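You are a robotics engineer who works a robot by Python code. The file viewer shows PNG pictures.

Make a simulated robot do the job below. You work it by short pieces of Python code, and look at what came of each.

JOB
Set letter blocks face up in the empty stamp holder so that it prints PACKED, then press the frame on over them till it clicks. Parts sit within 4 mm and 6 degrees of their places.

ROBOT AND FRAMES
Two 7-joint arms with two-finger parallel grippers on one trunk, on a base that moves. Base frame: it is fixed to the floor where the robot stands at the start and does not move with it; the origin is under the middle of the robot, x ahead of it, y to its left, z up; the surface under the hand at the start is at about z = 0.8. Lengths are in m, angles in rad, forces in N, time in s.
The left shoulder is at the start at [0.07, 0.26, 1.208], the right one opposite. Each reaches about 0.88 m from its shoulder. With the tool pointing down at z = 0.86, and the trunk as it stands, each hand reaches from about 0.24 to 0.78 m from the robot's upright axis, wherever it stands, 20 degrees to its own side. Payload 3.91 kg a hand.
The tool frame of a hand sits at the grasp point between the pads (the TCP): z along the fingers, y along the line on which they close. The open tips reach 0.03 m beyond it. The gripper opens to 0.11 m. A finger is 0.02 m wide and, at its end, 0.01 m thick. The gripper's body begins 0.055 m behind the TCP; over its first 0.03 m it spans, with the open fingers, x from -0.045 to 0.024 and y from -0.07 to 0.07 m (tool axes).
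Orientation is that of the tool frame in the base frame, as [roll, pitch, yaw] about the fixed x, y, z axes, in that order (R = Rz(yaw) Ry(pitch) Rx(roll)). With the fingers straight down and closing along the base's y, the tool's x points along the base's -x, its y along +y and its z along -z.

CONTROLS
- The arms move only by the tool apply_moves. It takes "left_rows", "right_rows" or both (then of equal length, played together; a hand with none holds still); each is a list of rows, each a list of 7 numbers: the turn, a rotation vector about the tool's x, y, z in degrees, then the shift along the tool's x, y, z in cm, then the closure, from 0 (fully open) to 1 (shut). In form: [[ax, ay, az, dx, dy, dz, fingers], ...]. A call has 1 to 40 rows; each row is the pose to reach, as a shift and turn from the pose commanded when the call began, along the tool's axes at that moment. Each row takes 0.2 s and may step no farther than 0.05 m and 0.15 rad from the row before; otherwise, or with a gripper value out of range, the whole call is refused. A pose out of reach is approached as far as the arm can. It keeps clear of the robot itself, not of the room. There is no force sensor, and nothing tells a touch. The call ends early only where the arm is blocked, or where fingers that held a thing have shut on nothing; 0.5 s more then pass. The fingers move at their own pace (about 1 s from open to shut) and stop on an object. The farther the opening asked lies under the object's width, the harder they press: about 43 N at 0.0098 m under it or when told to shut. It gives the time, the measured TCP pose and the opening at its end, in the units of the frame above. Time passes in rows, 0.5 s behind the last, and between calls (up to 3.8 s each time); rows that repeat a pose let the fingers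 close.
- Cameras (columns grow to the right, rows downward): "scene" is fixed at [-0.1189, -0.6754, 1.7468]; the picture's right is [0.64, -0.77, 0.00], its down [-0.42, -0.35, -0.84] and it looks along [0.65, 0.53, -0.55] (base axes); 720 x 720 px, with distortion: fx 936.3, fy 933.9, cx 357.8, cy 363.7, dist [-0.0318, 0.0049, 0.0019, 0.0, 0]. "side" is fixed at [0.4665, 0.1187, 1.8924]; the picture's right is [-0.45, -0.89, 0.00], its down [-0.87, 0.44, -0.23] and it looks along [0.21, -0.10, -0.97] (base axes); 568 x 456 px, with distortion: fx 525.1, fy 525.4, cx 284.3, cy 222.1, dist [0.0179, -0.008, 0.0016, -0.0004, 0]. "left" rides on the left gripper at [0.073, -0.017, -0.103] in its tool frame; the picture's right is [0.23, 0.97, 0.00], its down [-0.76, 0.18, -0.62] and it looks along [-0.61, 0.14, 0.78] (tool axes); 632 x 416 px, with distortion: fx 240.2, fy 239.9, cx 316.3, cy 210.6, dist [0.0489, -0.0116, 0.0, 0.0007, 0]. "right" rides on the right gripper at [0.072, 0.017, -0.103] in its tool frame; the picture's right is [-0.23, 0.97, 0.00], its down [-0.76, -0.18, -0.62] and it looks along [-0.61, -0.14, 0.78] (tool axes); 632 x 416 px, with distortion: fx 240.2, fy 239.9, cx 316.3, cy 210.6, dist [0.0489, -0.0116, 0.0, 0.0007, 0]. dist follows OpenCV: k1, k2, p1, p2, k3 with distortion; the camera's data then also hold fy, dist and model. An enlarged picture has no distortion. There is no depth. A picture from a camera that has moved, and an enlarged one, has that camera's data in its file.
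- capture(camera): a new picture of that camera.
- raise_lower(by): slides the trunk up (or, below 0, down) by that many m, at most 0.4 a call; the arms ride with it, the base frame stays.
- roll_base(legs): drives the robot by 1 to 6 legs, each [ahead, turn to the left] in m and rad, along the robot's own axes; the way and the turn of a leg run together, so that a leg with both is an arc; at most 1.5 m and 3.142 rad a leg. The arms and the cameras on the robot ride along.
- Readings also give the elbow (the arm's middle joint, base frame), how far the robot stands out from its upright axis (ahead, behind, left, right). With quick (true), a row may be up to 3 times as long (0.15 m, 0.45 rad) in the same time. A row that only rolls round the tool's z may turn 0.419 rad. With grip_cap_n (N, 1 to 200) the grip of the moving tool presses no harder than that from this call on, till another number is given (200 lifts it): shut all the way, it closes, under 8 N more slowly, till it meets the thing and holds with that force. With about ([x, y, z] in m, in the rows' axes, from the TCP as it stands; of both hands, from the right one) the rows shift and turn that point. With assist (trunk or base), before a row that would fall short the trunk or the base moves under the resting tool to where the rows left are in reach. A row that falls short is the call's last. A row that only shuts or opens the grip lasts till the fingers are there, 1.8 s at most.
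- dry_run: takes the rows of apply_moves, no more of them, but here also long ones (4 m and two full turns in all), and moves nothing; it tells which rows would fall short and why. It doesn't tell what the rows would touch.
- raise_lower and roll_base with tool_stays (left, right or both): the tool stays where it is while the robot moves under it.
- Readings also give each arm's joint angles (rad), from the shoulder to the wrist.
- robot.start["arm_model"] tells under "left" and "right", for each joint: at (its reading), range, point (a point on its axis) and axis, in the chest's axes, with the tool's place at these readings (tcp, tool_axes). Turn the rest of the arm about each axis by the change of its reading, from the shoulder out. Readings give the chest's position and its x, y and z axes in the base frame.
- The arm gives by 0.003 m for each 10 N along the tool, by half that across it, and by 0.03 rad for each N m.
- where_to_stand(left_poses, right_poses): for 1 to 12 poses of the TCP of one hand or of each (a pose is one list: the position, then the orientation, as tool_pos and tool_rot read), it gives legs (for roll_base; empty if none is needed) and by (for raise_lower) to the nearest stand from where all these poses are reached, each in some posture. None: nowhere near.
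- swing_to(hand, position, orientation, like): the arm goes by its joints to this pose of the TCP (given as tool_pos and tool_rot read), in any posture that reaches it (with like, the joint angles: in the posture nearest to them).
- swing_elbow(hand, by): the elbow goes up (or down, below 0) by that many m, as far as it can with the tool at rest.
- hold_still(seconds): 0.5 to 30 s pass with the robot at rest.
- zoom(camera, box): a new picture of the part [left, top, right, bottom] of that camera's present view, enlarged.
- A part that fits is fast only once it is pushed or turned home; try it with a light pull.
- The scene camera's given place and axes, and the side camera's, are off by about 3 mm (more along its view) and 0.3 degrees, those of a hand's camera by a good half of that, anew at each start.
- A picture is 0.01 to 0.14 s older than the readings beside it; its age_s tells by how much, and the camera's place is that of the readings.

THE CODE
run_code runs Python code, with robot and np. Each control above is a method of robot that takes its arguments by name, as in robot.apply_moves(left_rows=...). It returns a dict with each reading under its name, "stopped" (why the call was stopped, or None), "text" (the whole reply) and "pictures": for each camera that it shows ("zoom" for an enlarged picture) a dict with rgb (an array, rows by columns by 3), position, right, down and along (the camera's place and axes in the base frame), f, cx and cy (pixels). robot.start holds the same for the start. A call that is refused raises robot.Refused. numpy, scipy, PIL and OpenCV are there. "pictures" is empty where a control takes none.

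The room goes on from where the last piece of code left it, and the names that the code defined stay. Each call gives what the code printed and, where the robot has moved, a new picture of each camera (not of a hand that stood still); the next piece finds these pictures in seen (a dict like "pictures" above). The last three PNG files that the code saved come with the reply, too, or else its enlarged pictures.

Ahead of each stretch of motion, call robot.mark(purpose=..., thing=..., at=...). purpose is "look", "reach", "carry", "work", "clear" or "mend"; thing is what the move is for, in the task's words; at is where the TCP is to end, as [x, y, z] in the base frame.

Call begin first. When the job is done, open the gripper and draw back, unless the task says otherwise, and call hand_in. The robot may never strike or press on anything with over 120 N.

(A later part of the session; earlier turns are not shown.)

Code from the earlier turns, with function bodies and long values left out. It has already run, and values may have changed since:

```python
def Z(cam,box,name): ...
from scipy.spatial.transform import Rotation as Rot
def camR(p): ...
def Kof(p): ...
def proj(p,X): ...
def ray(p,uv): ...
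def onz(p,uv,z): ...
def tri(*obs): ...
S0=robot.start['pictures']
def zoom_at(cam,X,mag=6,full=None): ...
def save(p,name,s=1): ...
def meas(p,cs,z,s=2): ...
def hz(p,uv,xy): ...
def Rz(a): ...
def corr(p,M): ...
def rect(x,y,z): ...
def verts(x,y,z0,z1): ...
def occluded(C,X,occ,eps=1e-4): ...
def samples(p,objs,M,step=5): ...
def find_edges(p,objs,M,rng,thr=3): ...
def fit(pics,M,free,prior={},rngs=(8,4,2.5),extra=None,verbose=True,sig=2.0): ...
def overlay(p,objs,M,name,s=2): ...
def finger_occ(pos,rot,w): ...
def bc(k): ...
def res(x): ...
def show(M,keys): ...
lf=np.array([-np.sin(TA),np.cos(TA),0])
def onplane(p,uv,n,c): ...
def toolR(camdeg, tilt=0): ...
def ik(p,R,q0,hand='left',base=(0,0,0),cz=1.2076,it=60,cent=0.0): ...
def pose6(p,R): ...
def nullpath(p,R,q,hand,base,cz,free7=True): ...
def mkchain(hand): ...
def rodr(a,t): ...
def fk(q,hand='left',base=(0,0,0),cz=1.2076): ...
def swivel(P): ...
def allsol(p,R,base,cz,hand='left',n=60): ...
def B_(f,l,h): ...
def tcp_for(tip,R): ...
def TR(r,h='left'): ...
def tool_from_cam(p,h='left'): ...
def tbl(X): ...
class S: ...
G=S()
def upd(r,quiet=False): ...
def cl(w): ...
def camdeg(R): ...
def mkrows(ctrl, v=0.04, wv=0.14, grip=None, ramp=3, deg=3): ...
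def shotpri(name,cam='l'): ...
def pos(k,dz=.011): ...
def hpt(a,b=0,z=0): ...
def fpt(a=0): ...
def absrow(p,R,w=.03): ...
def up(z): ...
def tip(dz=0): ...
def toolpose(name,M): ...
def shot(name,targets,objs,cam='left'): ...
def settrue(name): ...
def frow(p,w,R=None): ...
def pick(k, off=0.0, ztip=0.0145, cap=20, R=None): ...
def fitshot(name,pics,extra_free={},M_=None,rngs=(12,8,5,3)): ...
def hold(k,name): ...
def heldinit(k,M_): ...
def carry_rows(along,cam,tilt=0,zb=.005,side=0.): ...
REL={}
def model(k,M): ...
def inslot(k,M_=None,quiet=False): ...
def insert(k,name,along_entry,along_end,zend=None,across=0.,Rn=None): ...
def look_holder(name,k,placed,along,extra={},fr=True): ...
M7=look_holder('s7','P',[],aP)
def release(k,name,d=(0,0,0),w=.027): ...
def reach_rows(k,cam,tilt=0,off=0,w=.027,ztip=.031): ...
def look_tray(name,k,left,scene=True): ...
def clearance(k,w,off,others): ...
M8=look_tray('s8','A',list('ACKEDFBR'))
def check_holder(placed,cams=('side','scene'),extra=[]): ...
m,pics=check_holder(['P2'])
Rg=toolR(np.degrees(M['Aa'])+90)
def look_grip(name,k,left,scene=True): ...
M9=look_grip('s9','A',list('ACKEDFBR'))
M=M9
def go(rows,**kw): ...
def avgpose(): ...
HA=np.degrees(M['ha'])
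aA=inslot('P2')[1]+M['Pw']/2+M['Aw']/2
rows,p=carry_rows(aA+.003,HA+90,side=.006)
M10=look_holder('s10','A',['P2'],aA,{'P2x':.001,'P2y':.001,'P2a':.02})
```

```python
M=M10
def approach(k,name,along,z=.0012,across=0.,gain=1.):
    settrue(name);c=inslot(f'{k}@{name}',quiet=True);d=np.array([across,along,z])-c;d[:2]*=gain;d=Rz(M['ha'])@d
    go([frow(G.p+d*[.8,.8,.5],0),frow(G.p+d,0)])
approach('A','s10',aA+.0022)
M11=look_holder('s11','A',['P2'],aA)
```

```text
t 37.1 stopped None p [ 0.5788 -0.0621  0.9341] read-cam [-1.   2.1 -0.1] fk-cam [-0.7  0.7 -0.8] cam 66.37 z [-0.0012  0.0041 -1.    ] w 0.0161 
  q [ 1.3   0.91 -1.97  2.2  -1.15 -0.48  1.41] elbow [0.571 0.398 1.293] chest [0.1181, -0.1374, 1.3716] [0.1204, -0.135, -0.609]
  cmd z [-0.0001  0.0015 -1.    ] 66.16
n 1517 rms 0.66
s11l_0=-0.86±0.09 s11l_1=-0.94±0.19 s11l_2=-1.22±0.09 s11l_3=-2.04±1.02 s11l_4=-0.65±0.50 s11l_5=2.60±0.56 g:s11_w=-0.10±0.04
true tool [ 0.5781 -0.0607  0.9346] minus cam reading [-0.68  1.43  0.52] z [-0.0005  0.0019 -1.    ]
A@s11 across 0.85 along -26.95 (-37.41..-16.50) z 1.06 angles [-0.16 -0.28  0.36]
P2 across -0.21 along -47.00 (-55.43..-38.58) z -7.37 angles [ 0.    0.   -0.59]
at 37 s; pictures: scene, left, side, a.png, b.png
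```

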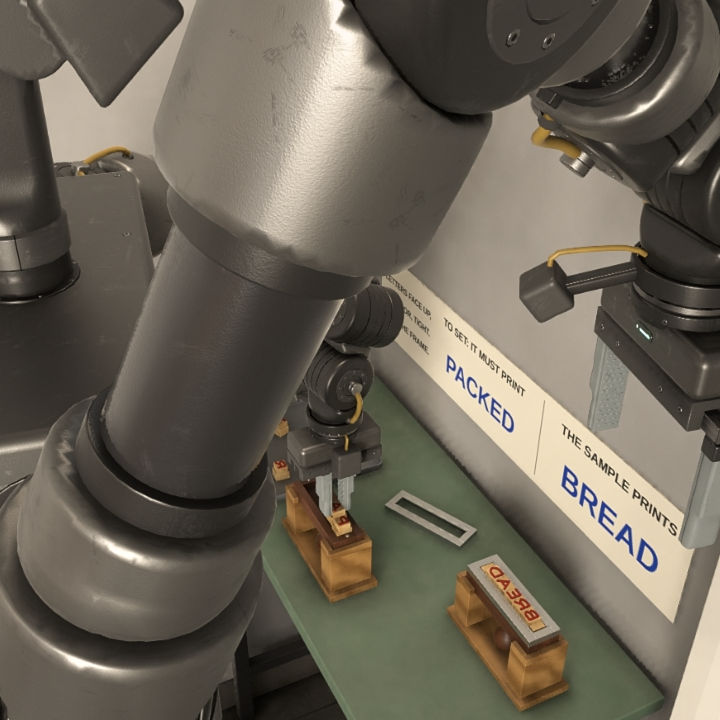

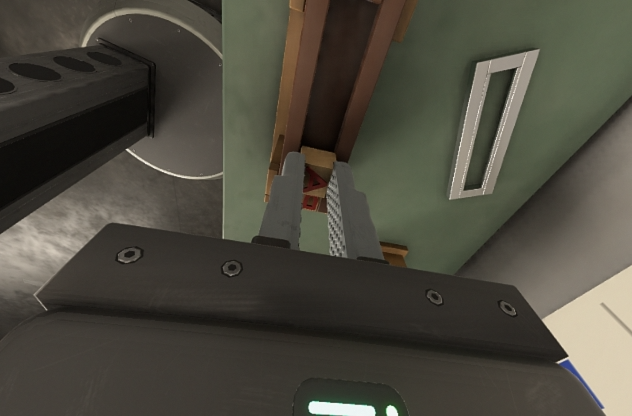

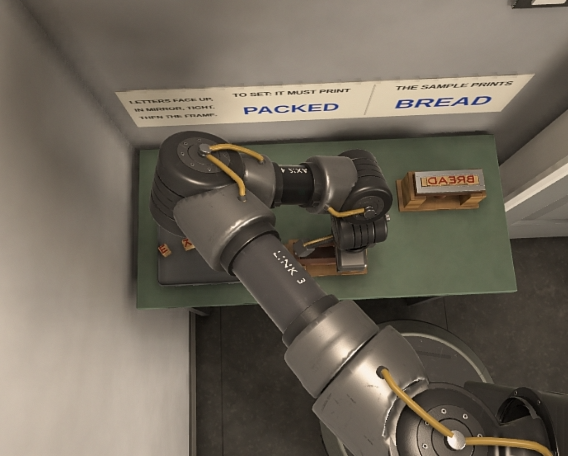

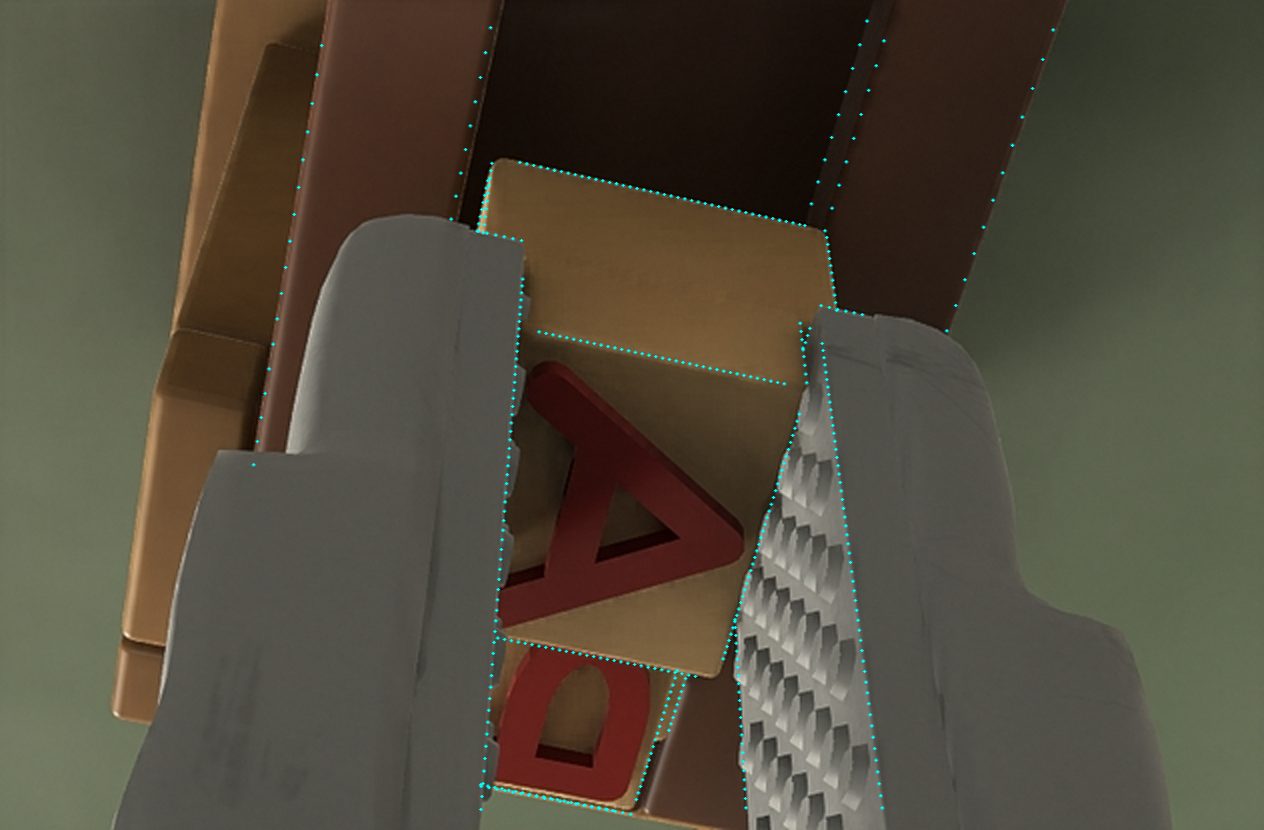

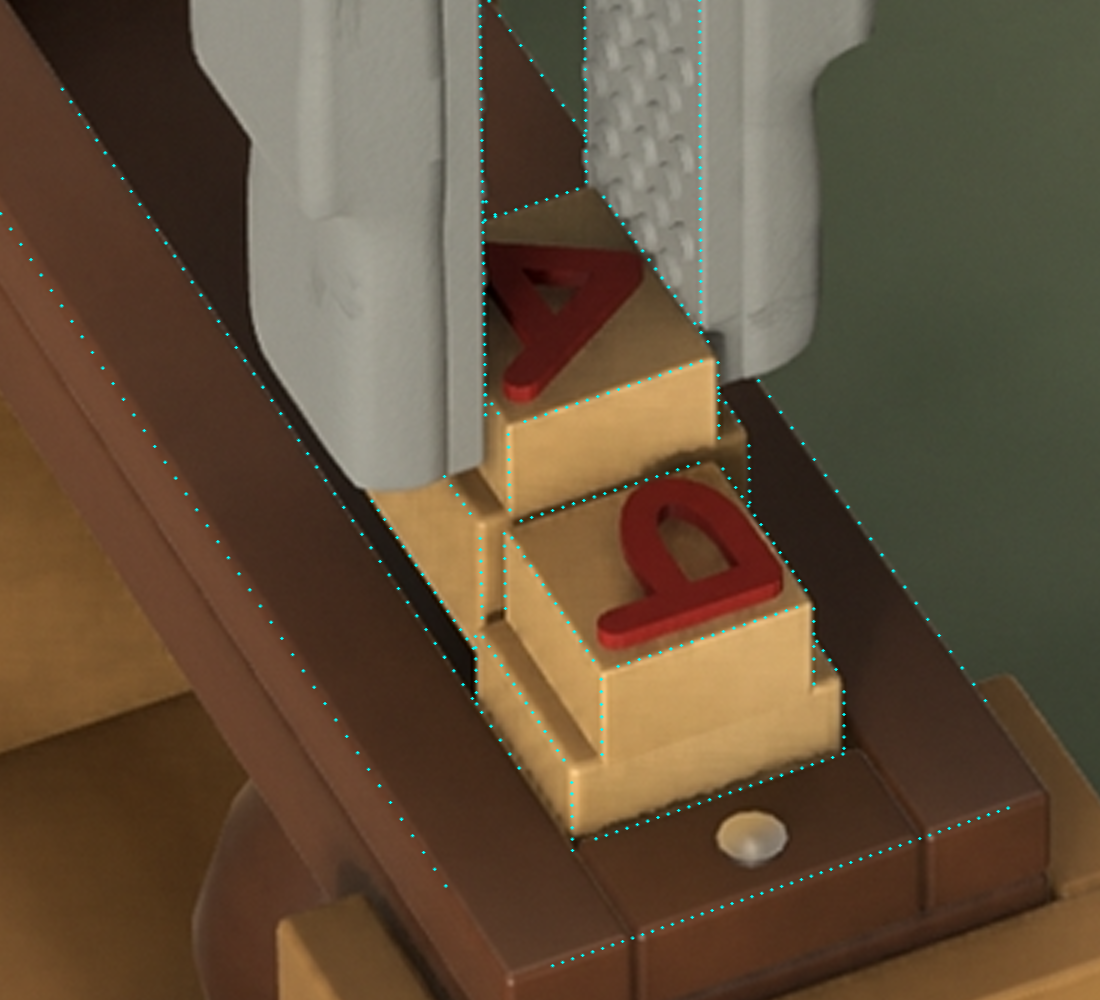

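```python
M=M11
def insert(k,name,along_entry,along_end,zend=None,across=0.):
    settrue(name);c=inslot(f'{k}@{name}',quiet=True);Rh=Rz(M['ha']);zend=-M['sd']+.0004 if zend is None else zend
    P=lambda x,y,z:G.p+Rh@(np.array([x,y,z])-c)
    pts=([P(across,along_entry,(c[2]+.001)/2)] if c[2]>.003 else [])+[P(across,along_entry,min(c[2],.001)),P(across,along_entry,-.0015),P(across,(2*along_entry+along_end)/3,-.005),P(across,(along_entry+3*along_end)/4,zend+.0003),P(across,along_end,zend)]
    go([frow(p,0) for p in pts]);print('goal',pts[-1])
insert('A','s11',-.0268,-.0290,across=-.0001)
HF={'hx':.0004,'hy':.0004,'ha':.003}
def BF(*ks): return {k+s:(.001 if s!='a' else .02) for k in ks for s in 'xya'}
M12=look_holder('s12','A',['P2'],aA,{**BF('P2'),**HF})
```

```text
t 38.4 stopped None p [ 0.5781 -0.0626  0.926 ] read-cam [-1.4  0.5  0.1] fk-cam [-1.2  0.8 -1.1] cam 66.29 z [ 0.0001  0.0045 -1.    ] w 0.0161 
  q [ 1.27  0.9  -1.97  2.18 -1.13 -0.5   1.4 ] elbow [0.57  0.392 1.285] chest [0.1181, -0.1373, 1.3716] [0.1204, -0.135, -0.609]
  cmd z [-0.0002  0.002  -1.    ] 66.19
goal [ 0.5764 -0.0622  0.9264]
n 1494 rms 0.63
s12l_0=-1.07±0.12 s12l_1=-0.86±0.20 s12l_2=-0.64±0.10 s12l_3=-2.18±1.06 s12l_4=-0.75±0.57 s12l_5=1.99±0.62 g:s12_w=-0.11±0.04 P2x=568.05±0.08 P2y=-81.01±0.10 P2a=-24.95° hx=587.45±0.06 hy=-37.66±0.08 ha=-24.10°
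true tool [ 0.5772 -0.0616  0.9261] minus cam reading [-0.98  1.04  0.13] z [ 0.0004  0.0022 -1.    ]
A@s12 across 0.40 along -28.89 (-39.34..-18.44) z -7.49 angles [-0.13 -0.31  0.45]
P2 across -0.00 along -47.49 (-55.91..-39.06) z -7.37 angles [ 0.    0.   -0.84]
at 38 s; pictures: scene, left, side, a.png, b.png
```

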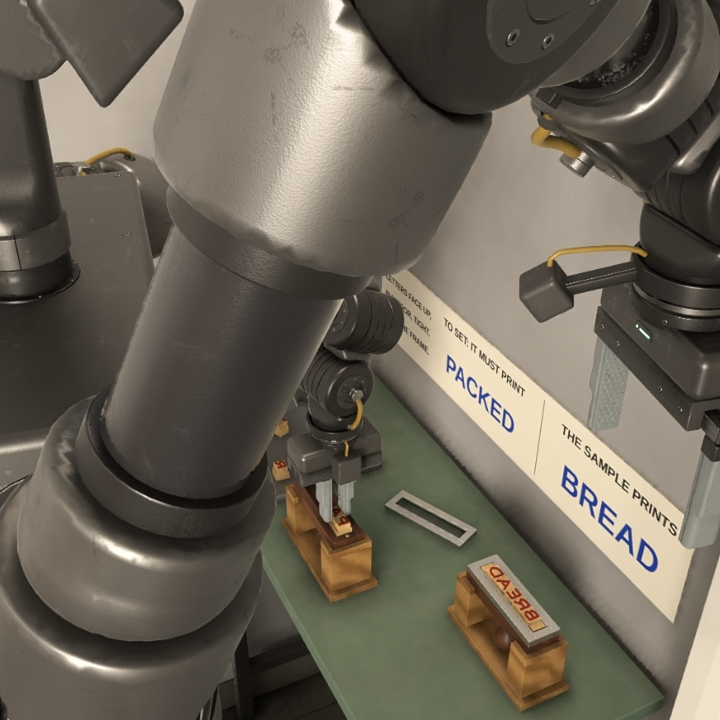

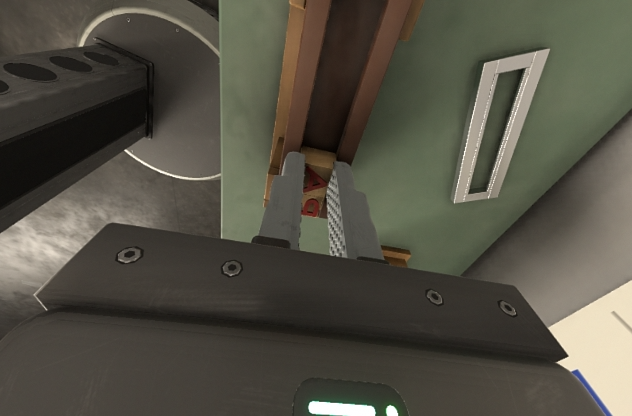

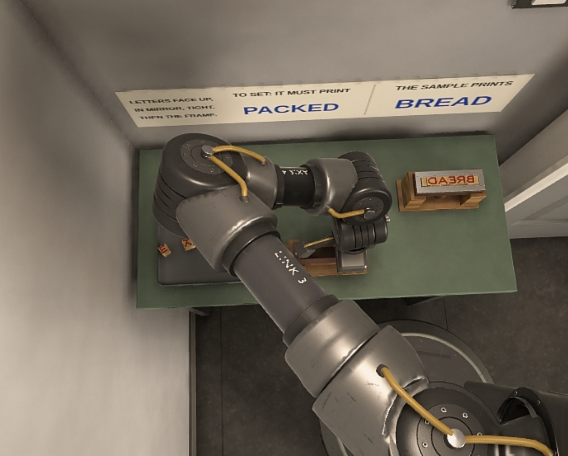

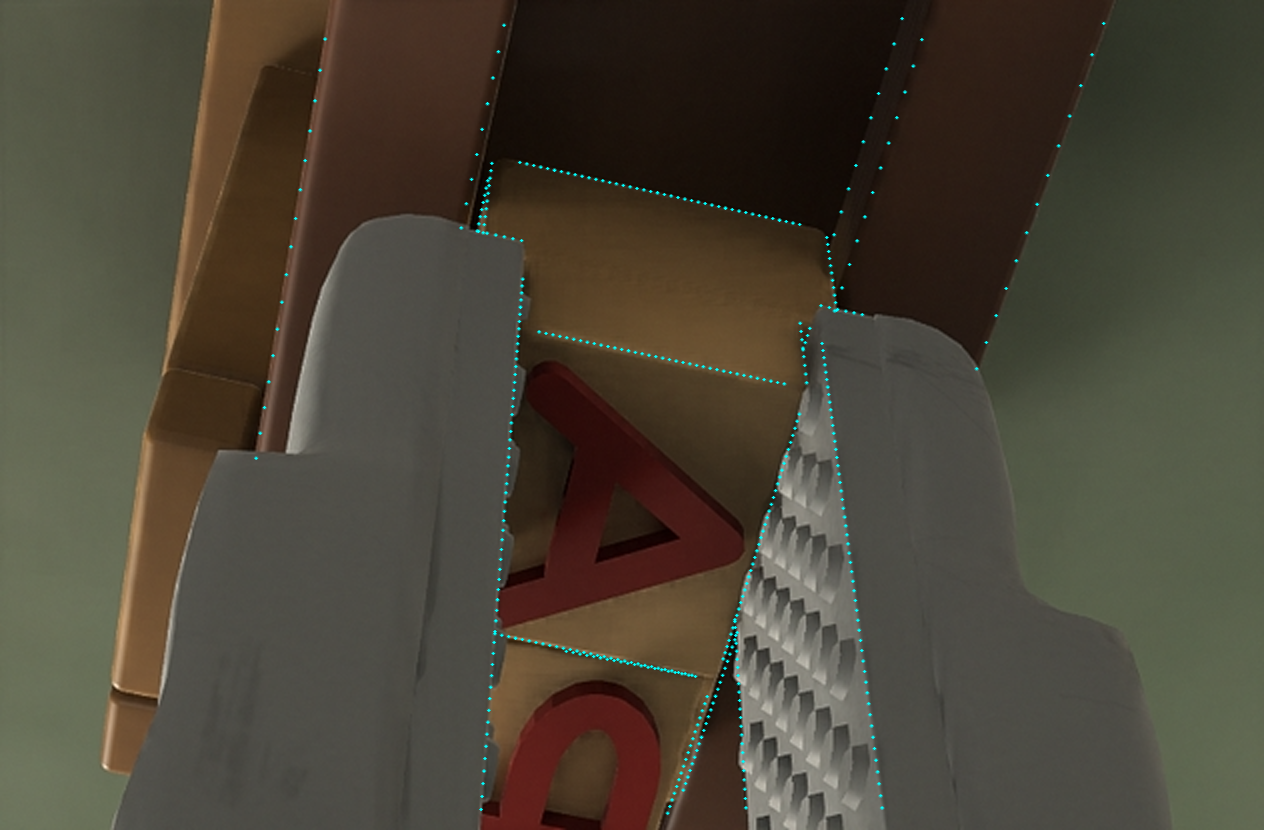

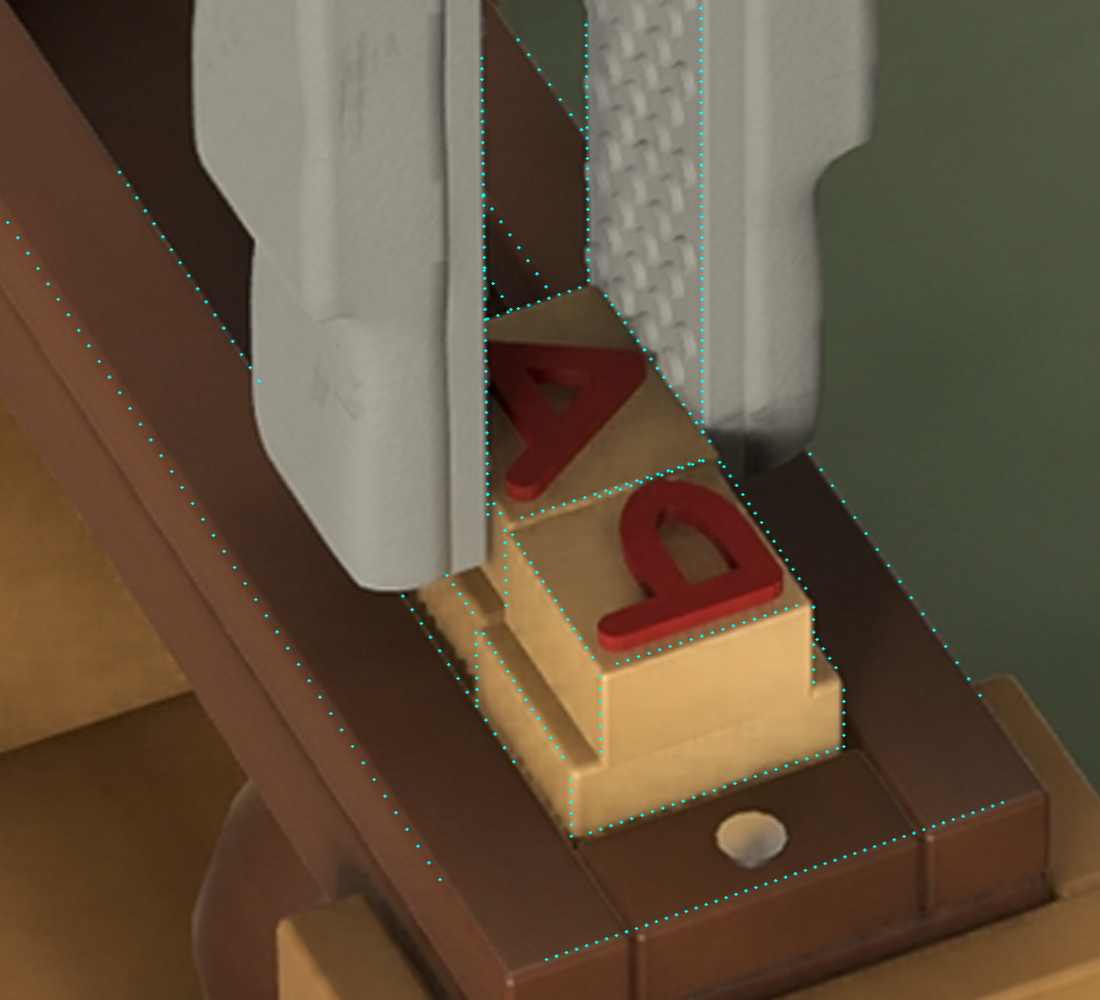

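```python
keep={k:M[k] for k in HF};M=M12;M.update(keep)
release('A','s12',(-.0002,0,0))
def foff(k): return (.020-M[k+'w'])/2+.0015
rows,p=reach_rows('C',np.degrees(M['Ca'])-90,off=foff('C'));print(np.array([[*tbl(y[:3]-up(.03)),y[3]] for y in mkrows.Y]))
robot.mark(purpose='reach',thing='letter block C',at=list(p-up(.015)))
go(rows);print('goal',p)
M13=look_tray('s13','C',list('CKEDFBR'))
```

```text
t 39.9 stopped None p [ 0.577  -0.062   0.9449] read-cam [-1.1  0.  -0. ] fk-cam [-0.3 -1.2 -0.2] cam 66.32 z [ 0.0006  0.0036 -1.    ] w 0.0269 
  q [ 1.32  0.91 -1.96  2.23 -1.18 -0.48  1.45] elbow [0.572 0.396 1.296] chest [0.1179, -0.1373, 1.3716] [0.1204, -0.135, -0.609]
  cmd z [-0.0002  0.0024 -1.    ] 66.22
[[ 0.552   0.18    0.923   0.2204]
 [ 0.558   0.196   0.934   1.9249]
 [ 0.568   0.226   0.939   5.1829]
 [ 0.579   0.26    0.938   8.8205]
 [ 0.59    0.294   0.932  12.4069]
 [ 0.6     0.325   0.918  15.9641]
 [ 0.606   0.344   0.889  19.0002]
 [ 0.608   0.348   0.859  20.2745]
 [ 0.608   0.349   0.841  20.5378]
 [ 0.608   0.349   0.835  20.5546]]
t 42.4 stopped None p [0.6978 0.0707 0.8645] read-cam [0.1 0.1 1.3] fk-cam [-0.4  0.5  2.9] cam 86.77 z [-0.0027 -0.0013 -1.    ] w 0.0269 
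  q [ 1.19  1.18 -2.    1.71 -0.8  -0.24  1.02] elbow [0.493 0.47  1.298] chest [0.1172, -0.1362, 1.3729] [0.1204, -0.135, -0.609]
  cmd z [-0.0005 -0.0001 -1.    ] 86.79
goal [0.6972 0.0702 0.8652]
n 915 rms 0.73
s13l_0=-0.74±0.22 s13l_1=0.47±0.21 s13l_2=-1.51±0.13 s13l_3=-0.30±1.32 s13l_4=0.64±1.27 s13l_5=-1.12±1.05 g:s13_w=0.10±0.05
true tool [0.697  0.0711 0.866 ] minus cam reading [-0.75  0.42  1.5 ] z [-0.0029 -0.0016 -1.    ]
block in tool mm [ 1.811   0.3781 45.635 ] yaw diff 0.060997850007368015
at 42 s; pictures: scene, left, side, a.png, b.png
```

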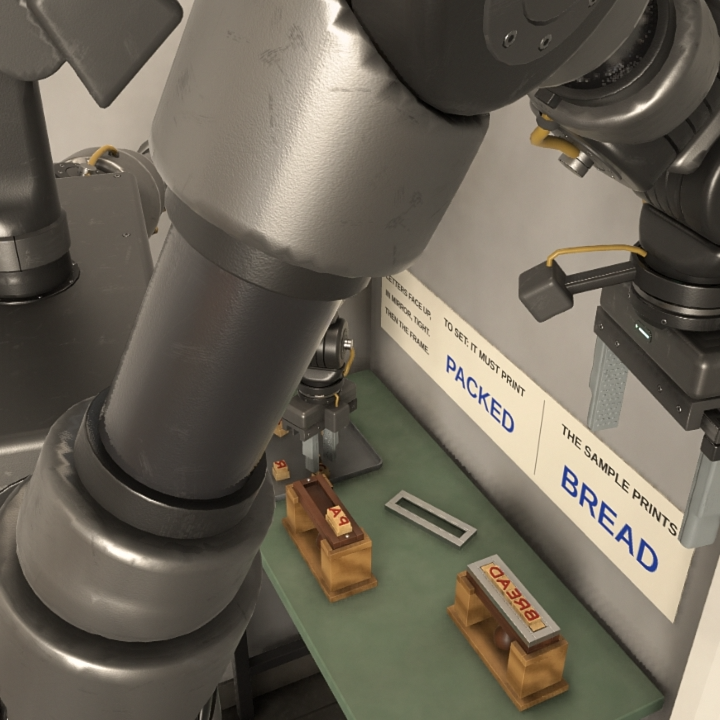

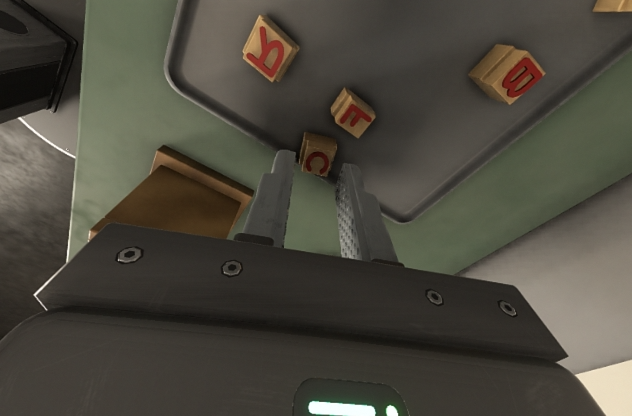

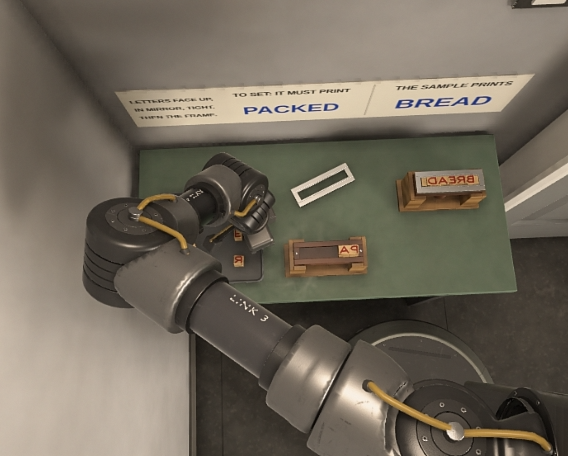

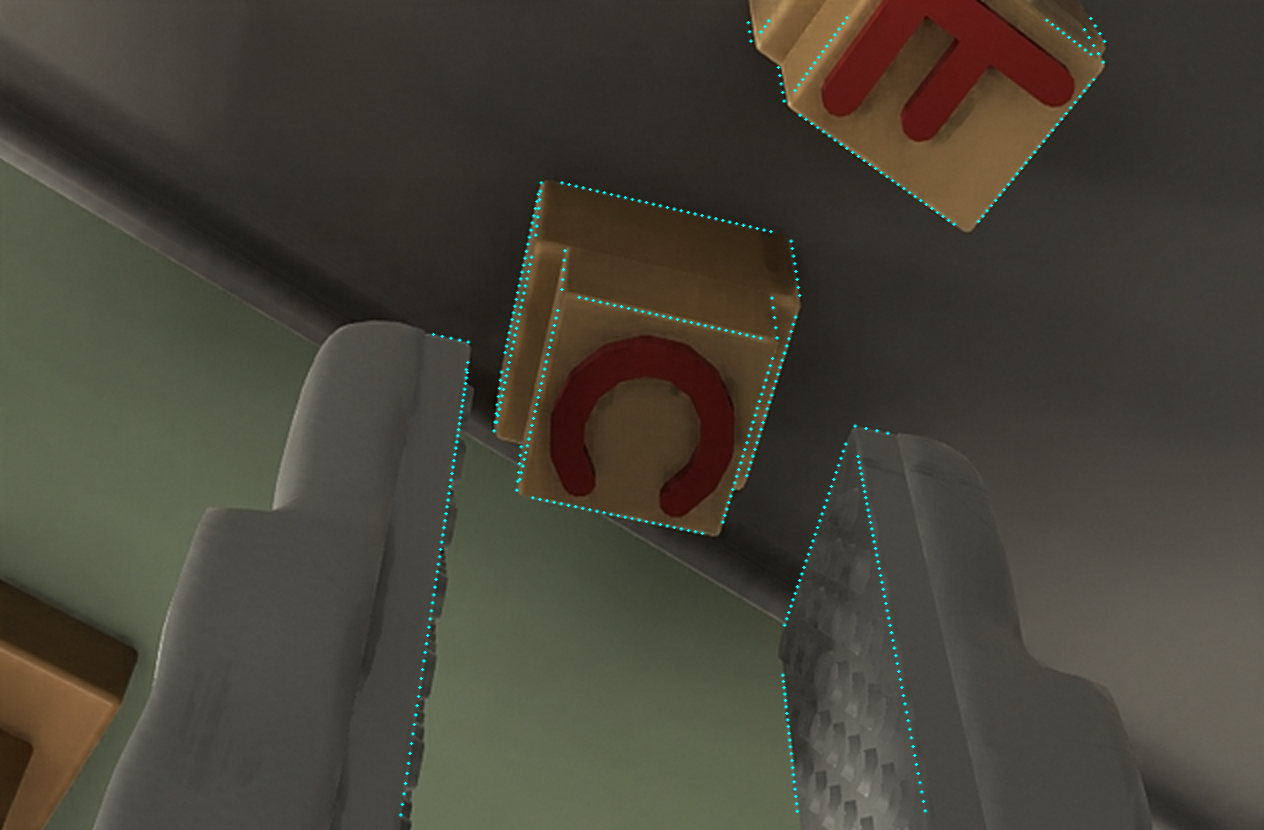

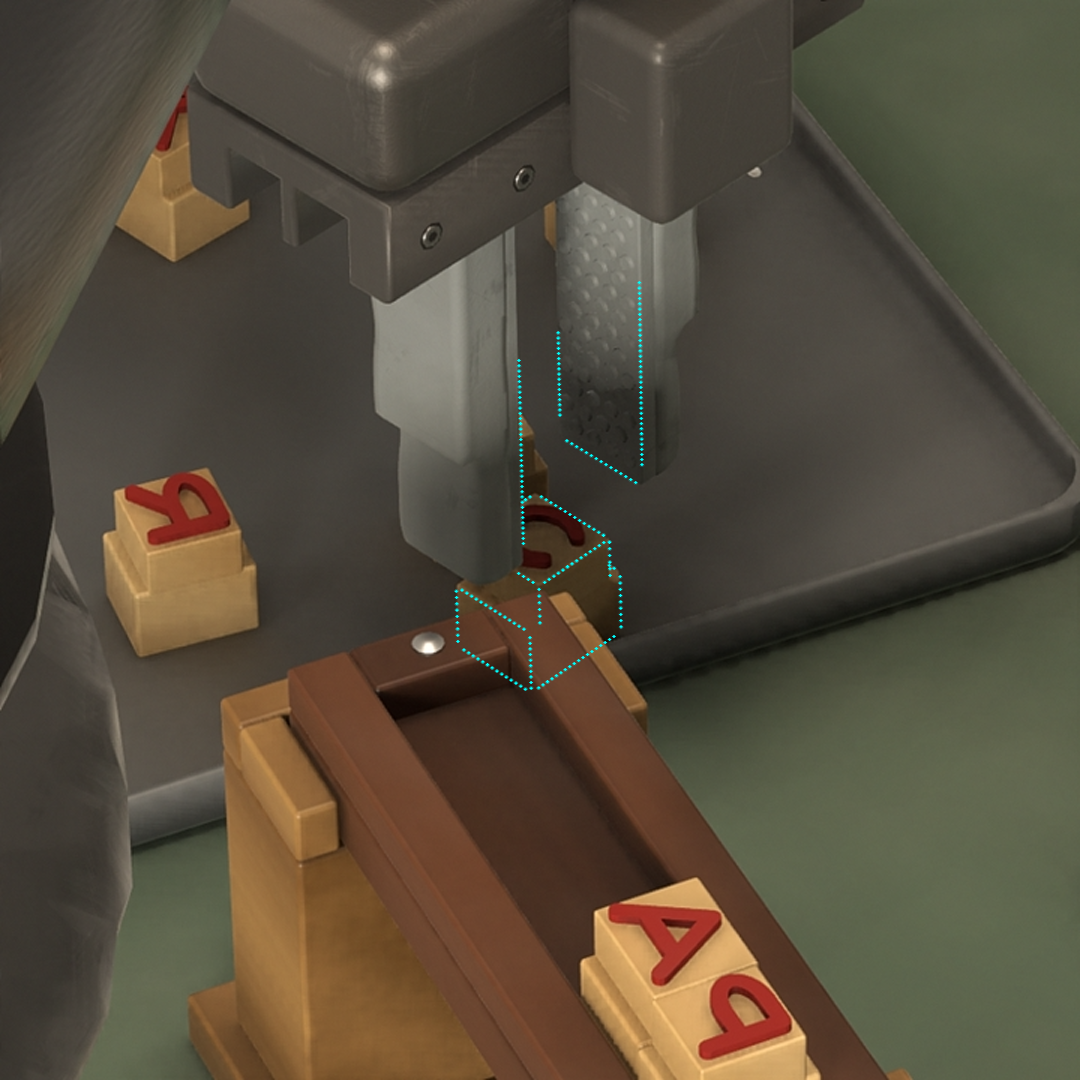

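```python
M=M13
m,pics=check_holder(['P2','A2']);overlay(*pics[0],m,'c')
M.update({k:v for k,v in m.items() if k[1:2]=='2' and k[0] in 'PA' or k in HF})
settrue('s13');pick('C',off=foff('C'),ztip=.0157)
M14=look_grip('s14','C',list('CKEDFBR'))
```

```text
n 959 rms 0.64
holder moved [ 0.02 -0.13  0.  ] 0.09
P2 across -0.57 along -47.66 (-56.08..-39.23) z -7.02 angles [ 0.   0.  -1.1]
A2 across 0.01 along -28.63 (-39.08..-18.18) z -7.68 angles [ 0.    0.   -0.05]
pick shift mm [  0.2824  -0.8881 -16.0392]
t 45.0 stopped None p [0.6984 0.0697 0.8509] read-cam [-0.6  0.7 -0.8] fk-cam [-1.2  0.2  1.4] cam 86.73 z [-0.0051 -0.0005 -1.    ] w 0.0161 
  q [ 1.15  1.16 -2.    1.67 -0.76 -0.23  1.  ] elbow [0.498 0.468 1.286] chest [0.1173, -0.1362, 1.3729] [0.1204, -0.135, -0.609]
  cmd z [-0.0013 -0.0001 -1.    ] 86.78
goal [0.6973 0.0703 0.8499] err [ 1.1 -0.6  1. ]
n 1197 rms 0.68
s14l_0=-0.81±0.20 s14l_1=-0.60±0.19 s14l_2=0.01±0.14 s14l_3=1.93±1.44 s14l_4=-0.09±1.45 s14l_5=1.18±1.28 g:s14_w=-0.08±0.04 Cx=697.38±0.06 Cy=72.89±0.08 Ca=176.89° Cz=804.92±0.15
true tool [0.6975 0.0702 0.8504] minus cam reading [-0.91  0.51 -0.52] z [-0.0048  0.0015 -1.    ]
at 45 s; pictures: scene, left, side, c.png, a.png, b.png
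```

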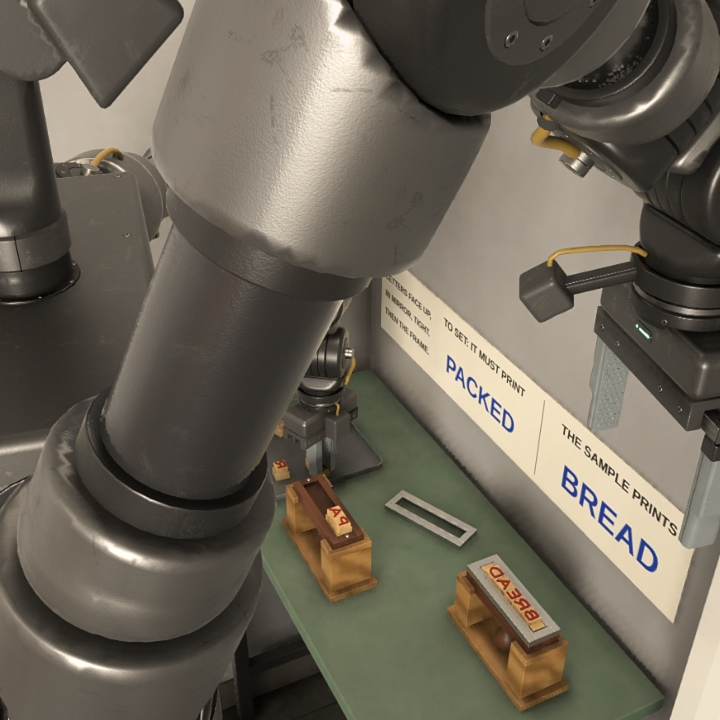

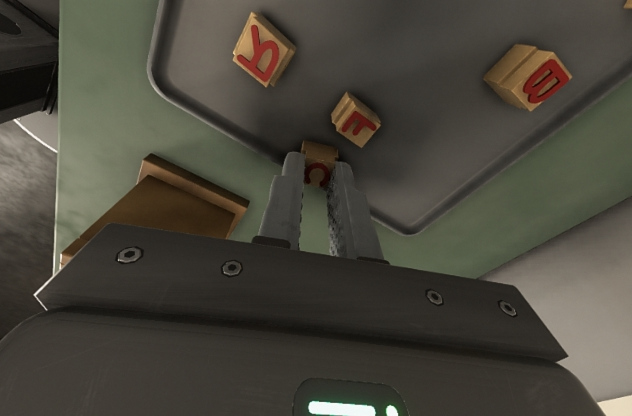

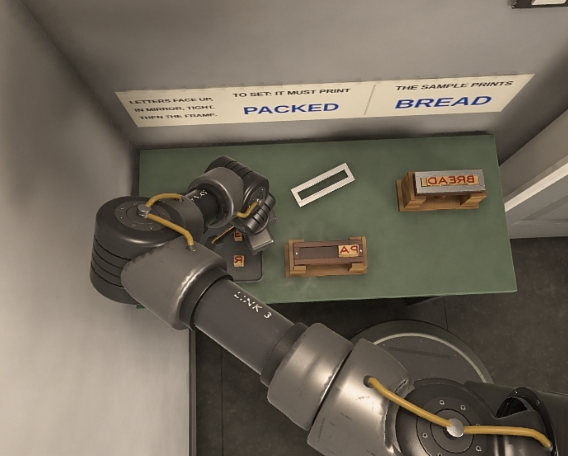

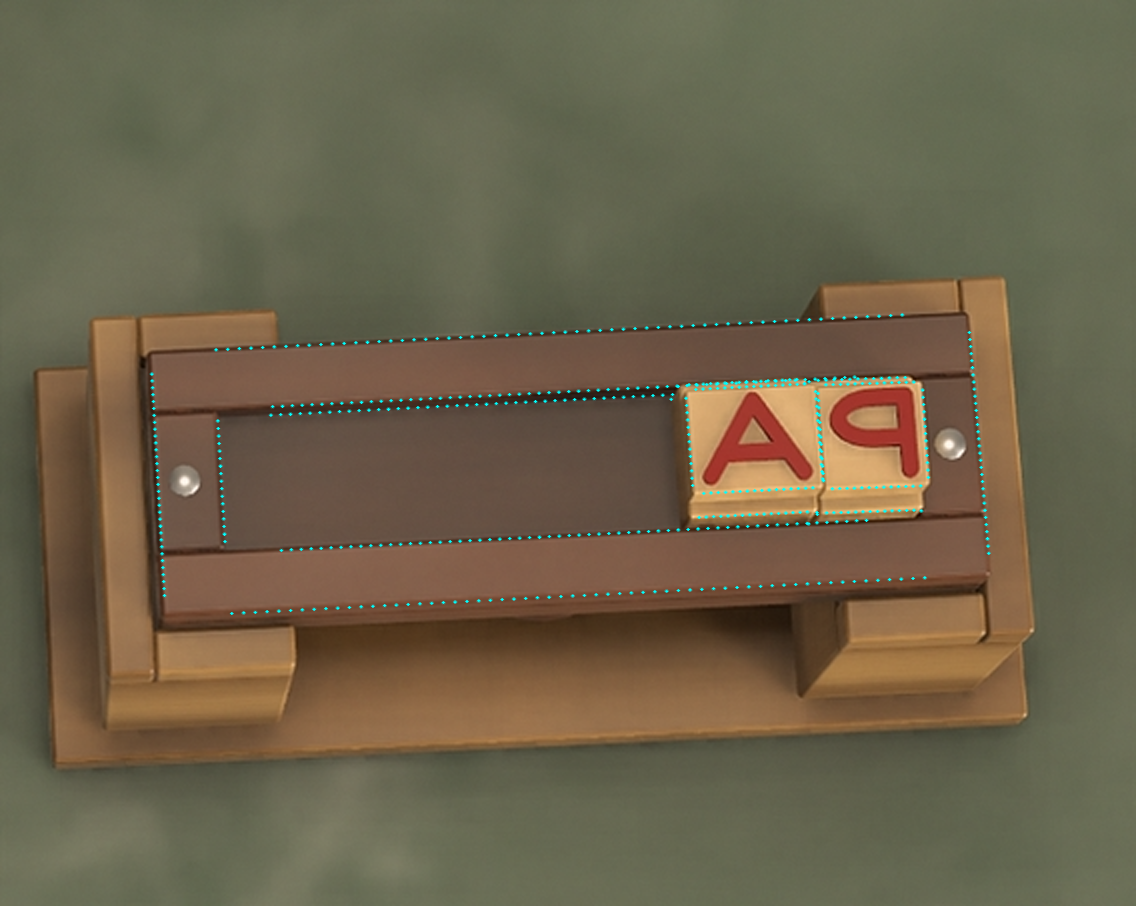

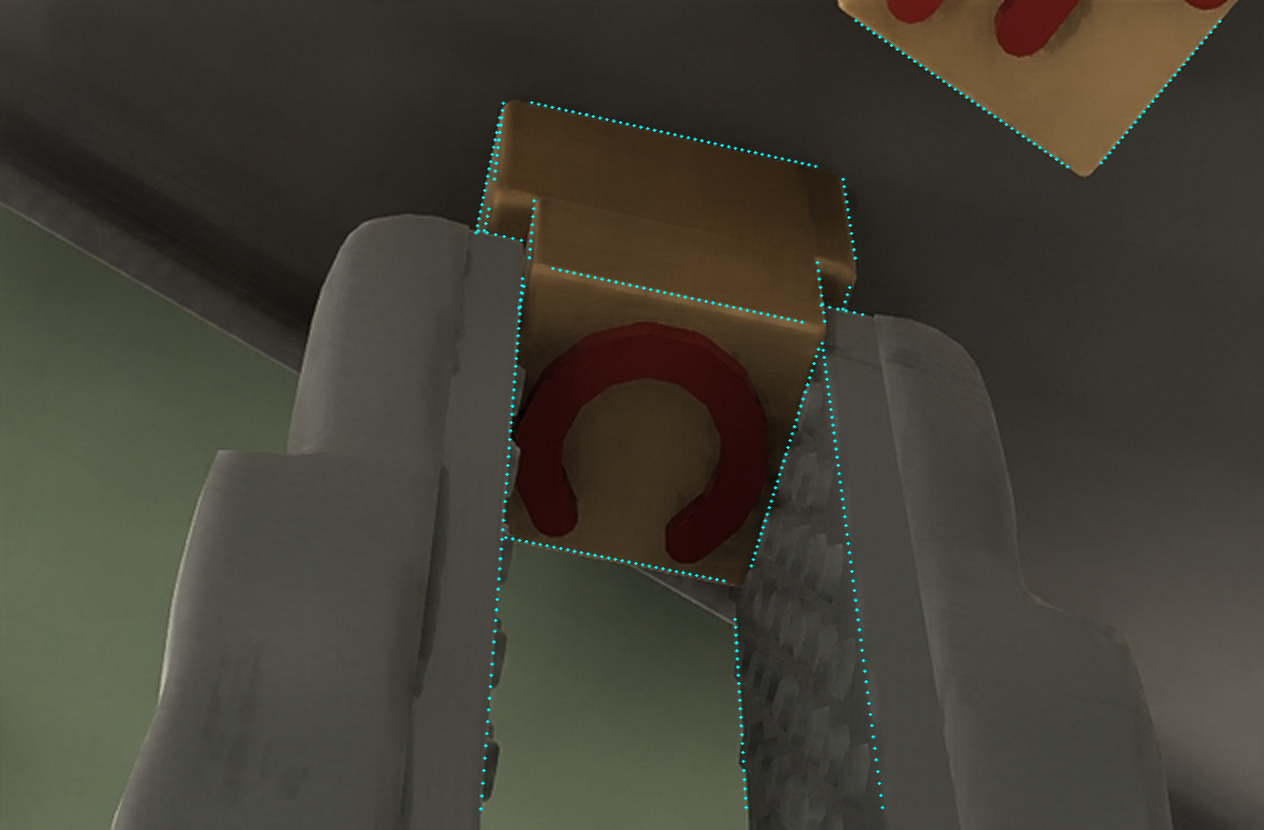

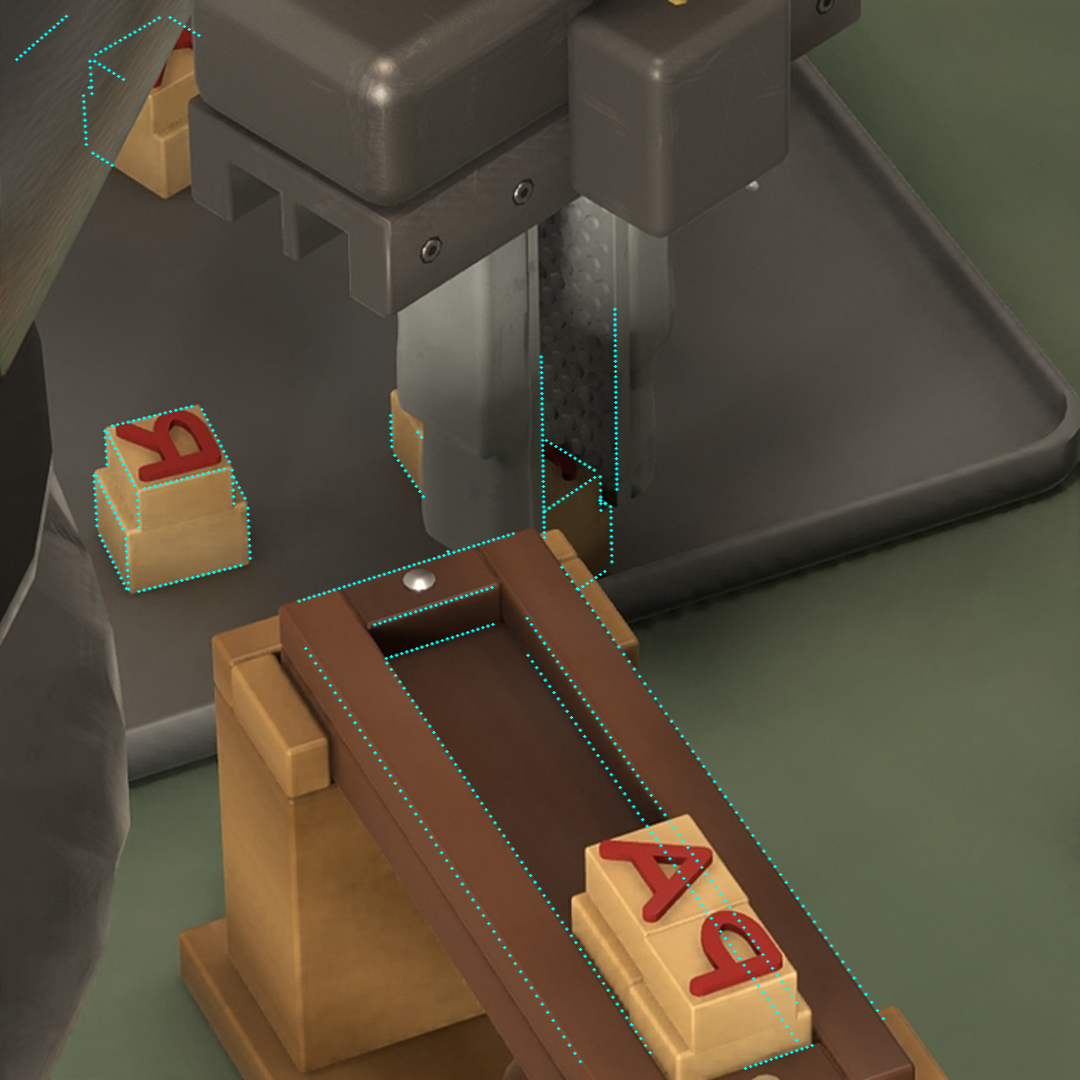

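```python
M=M14
def unwrap(rows):
    prev=np.zeros(3)
    for r in rows:
        v=np.array(r[:3]);n=np.linalg.norm(v)
        if n>90:
            alt=v*(n-360)/n
            if np.linalg.norm(alt-prev)<np.linalg.norm(v-prev): v=alt
        r[:3]=[float(a) for a in v];prev=v
    return rows
hold('C','s14');REL['C']=G.rel;settrue('s14');G.R=G.Rcmd
HA=np.degrees(M['ha'])
aC=inslot('A2')[1]+M['Aw']/2+M['Cw']/2
rows,p=carry_rows(aC+.003,HA-90,side=.006,zb=.0035);rows=unwrap(rows)
print(np.array([[*((y[:3]-up(.045)-hpt(0))@Rz(M['ha'])*1e3).round(1),y[3]] for y in mkrows.Y]))
robot.mark(purpose='carry',thing='letter block C',at=list(p-up(.011)-.003*lf))
go(rows);print('goal',p)
M15=look_holder('s15','C',['P2','A2'],aC)
```

```text
in hand [ 2.6116 -0.0394 45.4416] [-179.9282   -0.2768  -90.2166]
A2 across 0.01 along -28.63 (-39.08..-18.18) z -7.68 angles [ 0.    0.   -0.05]
[[  57.      144.      -75.1      -0.2071]
 [  56.8     143.5     -56.3      -2.4027]
 [  56.1     141.8     -32.9      -8.7595]
 [  55.1     139.2     -15.3     -16.6189]
 [  53.9     136.       -2.1     -24.5954]
 [  52.5     132.4       8.5     -32.602 ]
 [  50.9     128.2      17.1     -40.6191]
 [  49.      123.4      24.3     -48.6414]
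 [  47.      118.2      30.2     -56.6657]
 [  44.8     112.5      35.1     -64.6912]
 [  42.5     106.4      39.      -72.7174]
 [  40.      100.2      42.3     -80.7439]
 [  37.5      93.7      44.9     -88.7705]
 [  34.9      87.1      46.9     -96.7972]
 [  32.2      80.3      48.4    -104.8239]
 [  29.5      73.6      49.5    -112.8507]
 [  26.8      66.8      50.3    -120.8776]
 [  24.1      60.1      50.7    -128.9047]
 [  21.4      53.5      50.9    -136.9319]
 [  18.7      46.9      50.7    -144.9593]
 [  16.       40.4      50.2    -152.9867]
 [  13.3      33.9      49.3    -161.014 ]
 [  10.6      27.4      48.     -169.0415]
 [   7.9      21.       46.1    -177.0685]
 [   5.2      14.6      43.2    -185.095 ]
 [   2.5       8.2      38.1    -193.1172]
 [   0.4       2.1      25.6    -199.5508]
 [  -0.       -2.2       9.4    -200.6456]
 [  -0.       -3.7       3.9    -200.6563]]
t 51.3 stopped None p [ 0.5869 -0.0427  0.9387] read-cam [ 0.   1.4 -0.5] fk-cam [-0.8  2.  -2.8] cam -113.72 z [ 0.0048 -0.0012 -1.    ] w 0.0161 
  q [ 1.37  0.96 -2.08  2.2  -1.06 -0.48 -1.8 ] elbow [0.56  0.411 1.309] chest [0.118, -0.136, 1.3718] [0.1204, -0.135, -0.609]
  cmd z [ 0.001  -0.0003 -1.    ] -113.85
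goal [ 0.5855 -0.0418  0.9372]
n 1800 rms 0.76
s15l_0=1.20±0.10 s15l_1=-0.27±0.16 s15l_2=1.42±0.10 s15l_3=0.25±1.04 s15l_4=0.79±0.72 s15l_5=2.51±0.49 g:s15_w=0.12±0.05
true tool [ 0.5857 -0.0419  0.9374] minus cam reading [-1.17  0.87 -1.31] z [ 0.0026 -0.0011 -1.    ]
C@s15 across 0.29 along -6.30 (-15.15..2.54) z 3.62 angles [0.07 0.12 0.29]
P2 across -0.57 along -47.66 (-56.08..-39.23) z -7.02 angles [ 0.   0.  -1.1]
A2 across 0.01 along -28.63 (-39.08..-18.18) z -7.68 angles [ 0.    0.   -0.05]
at 51 s; pictures: scene, left, side, a.png, b.png
```

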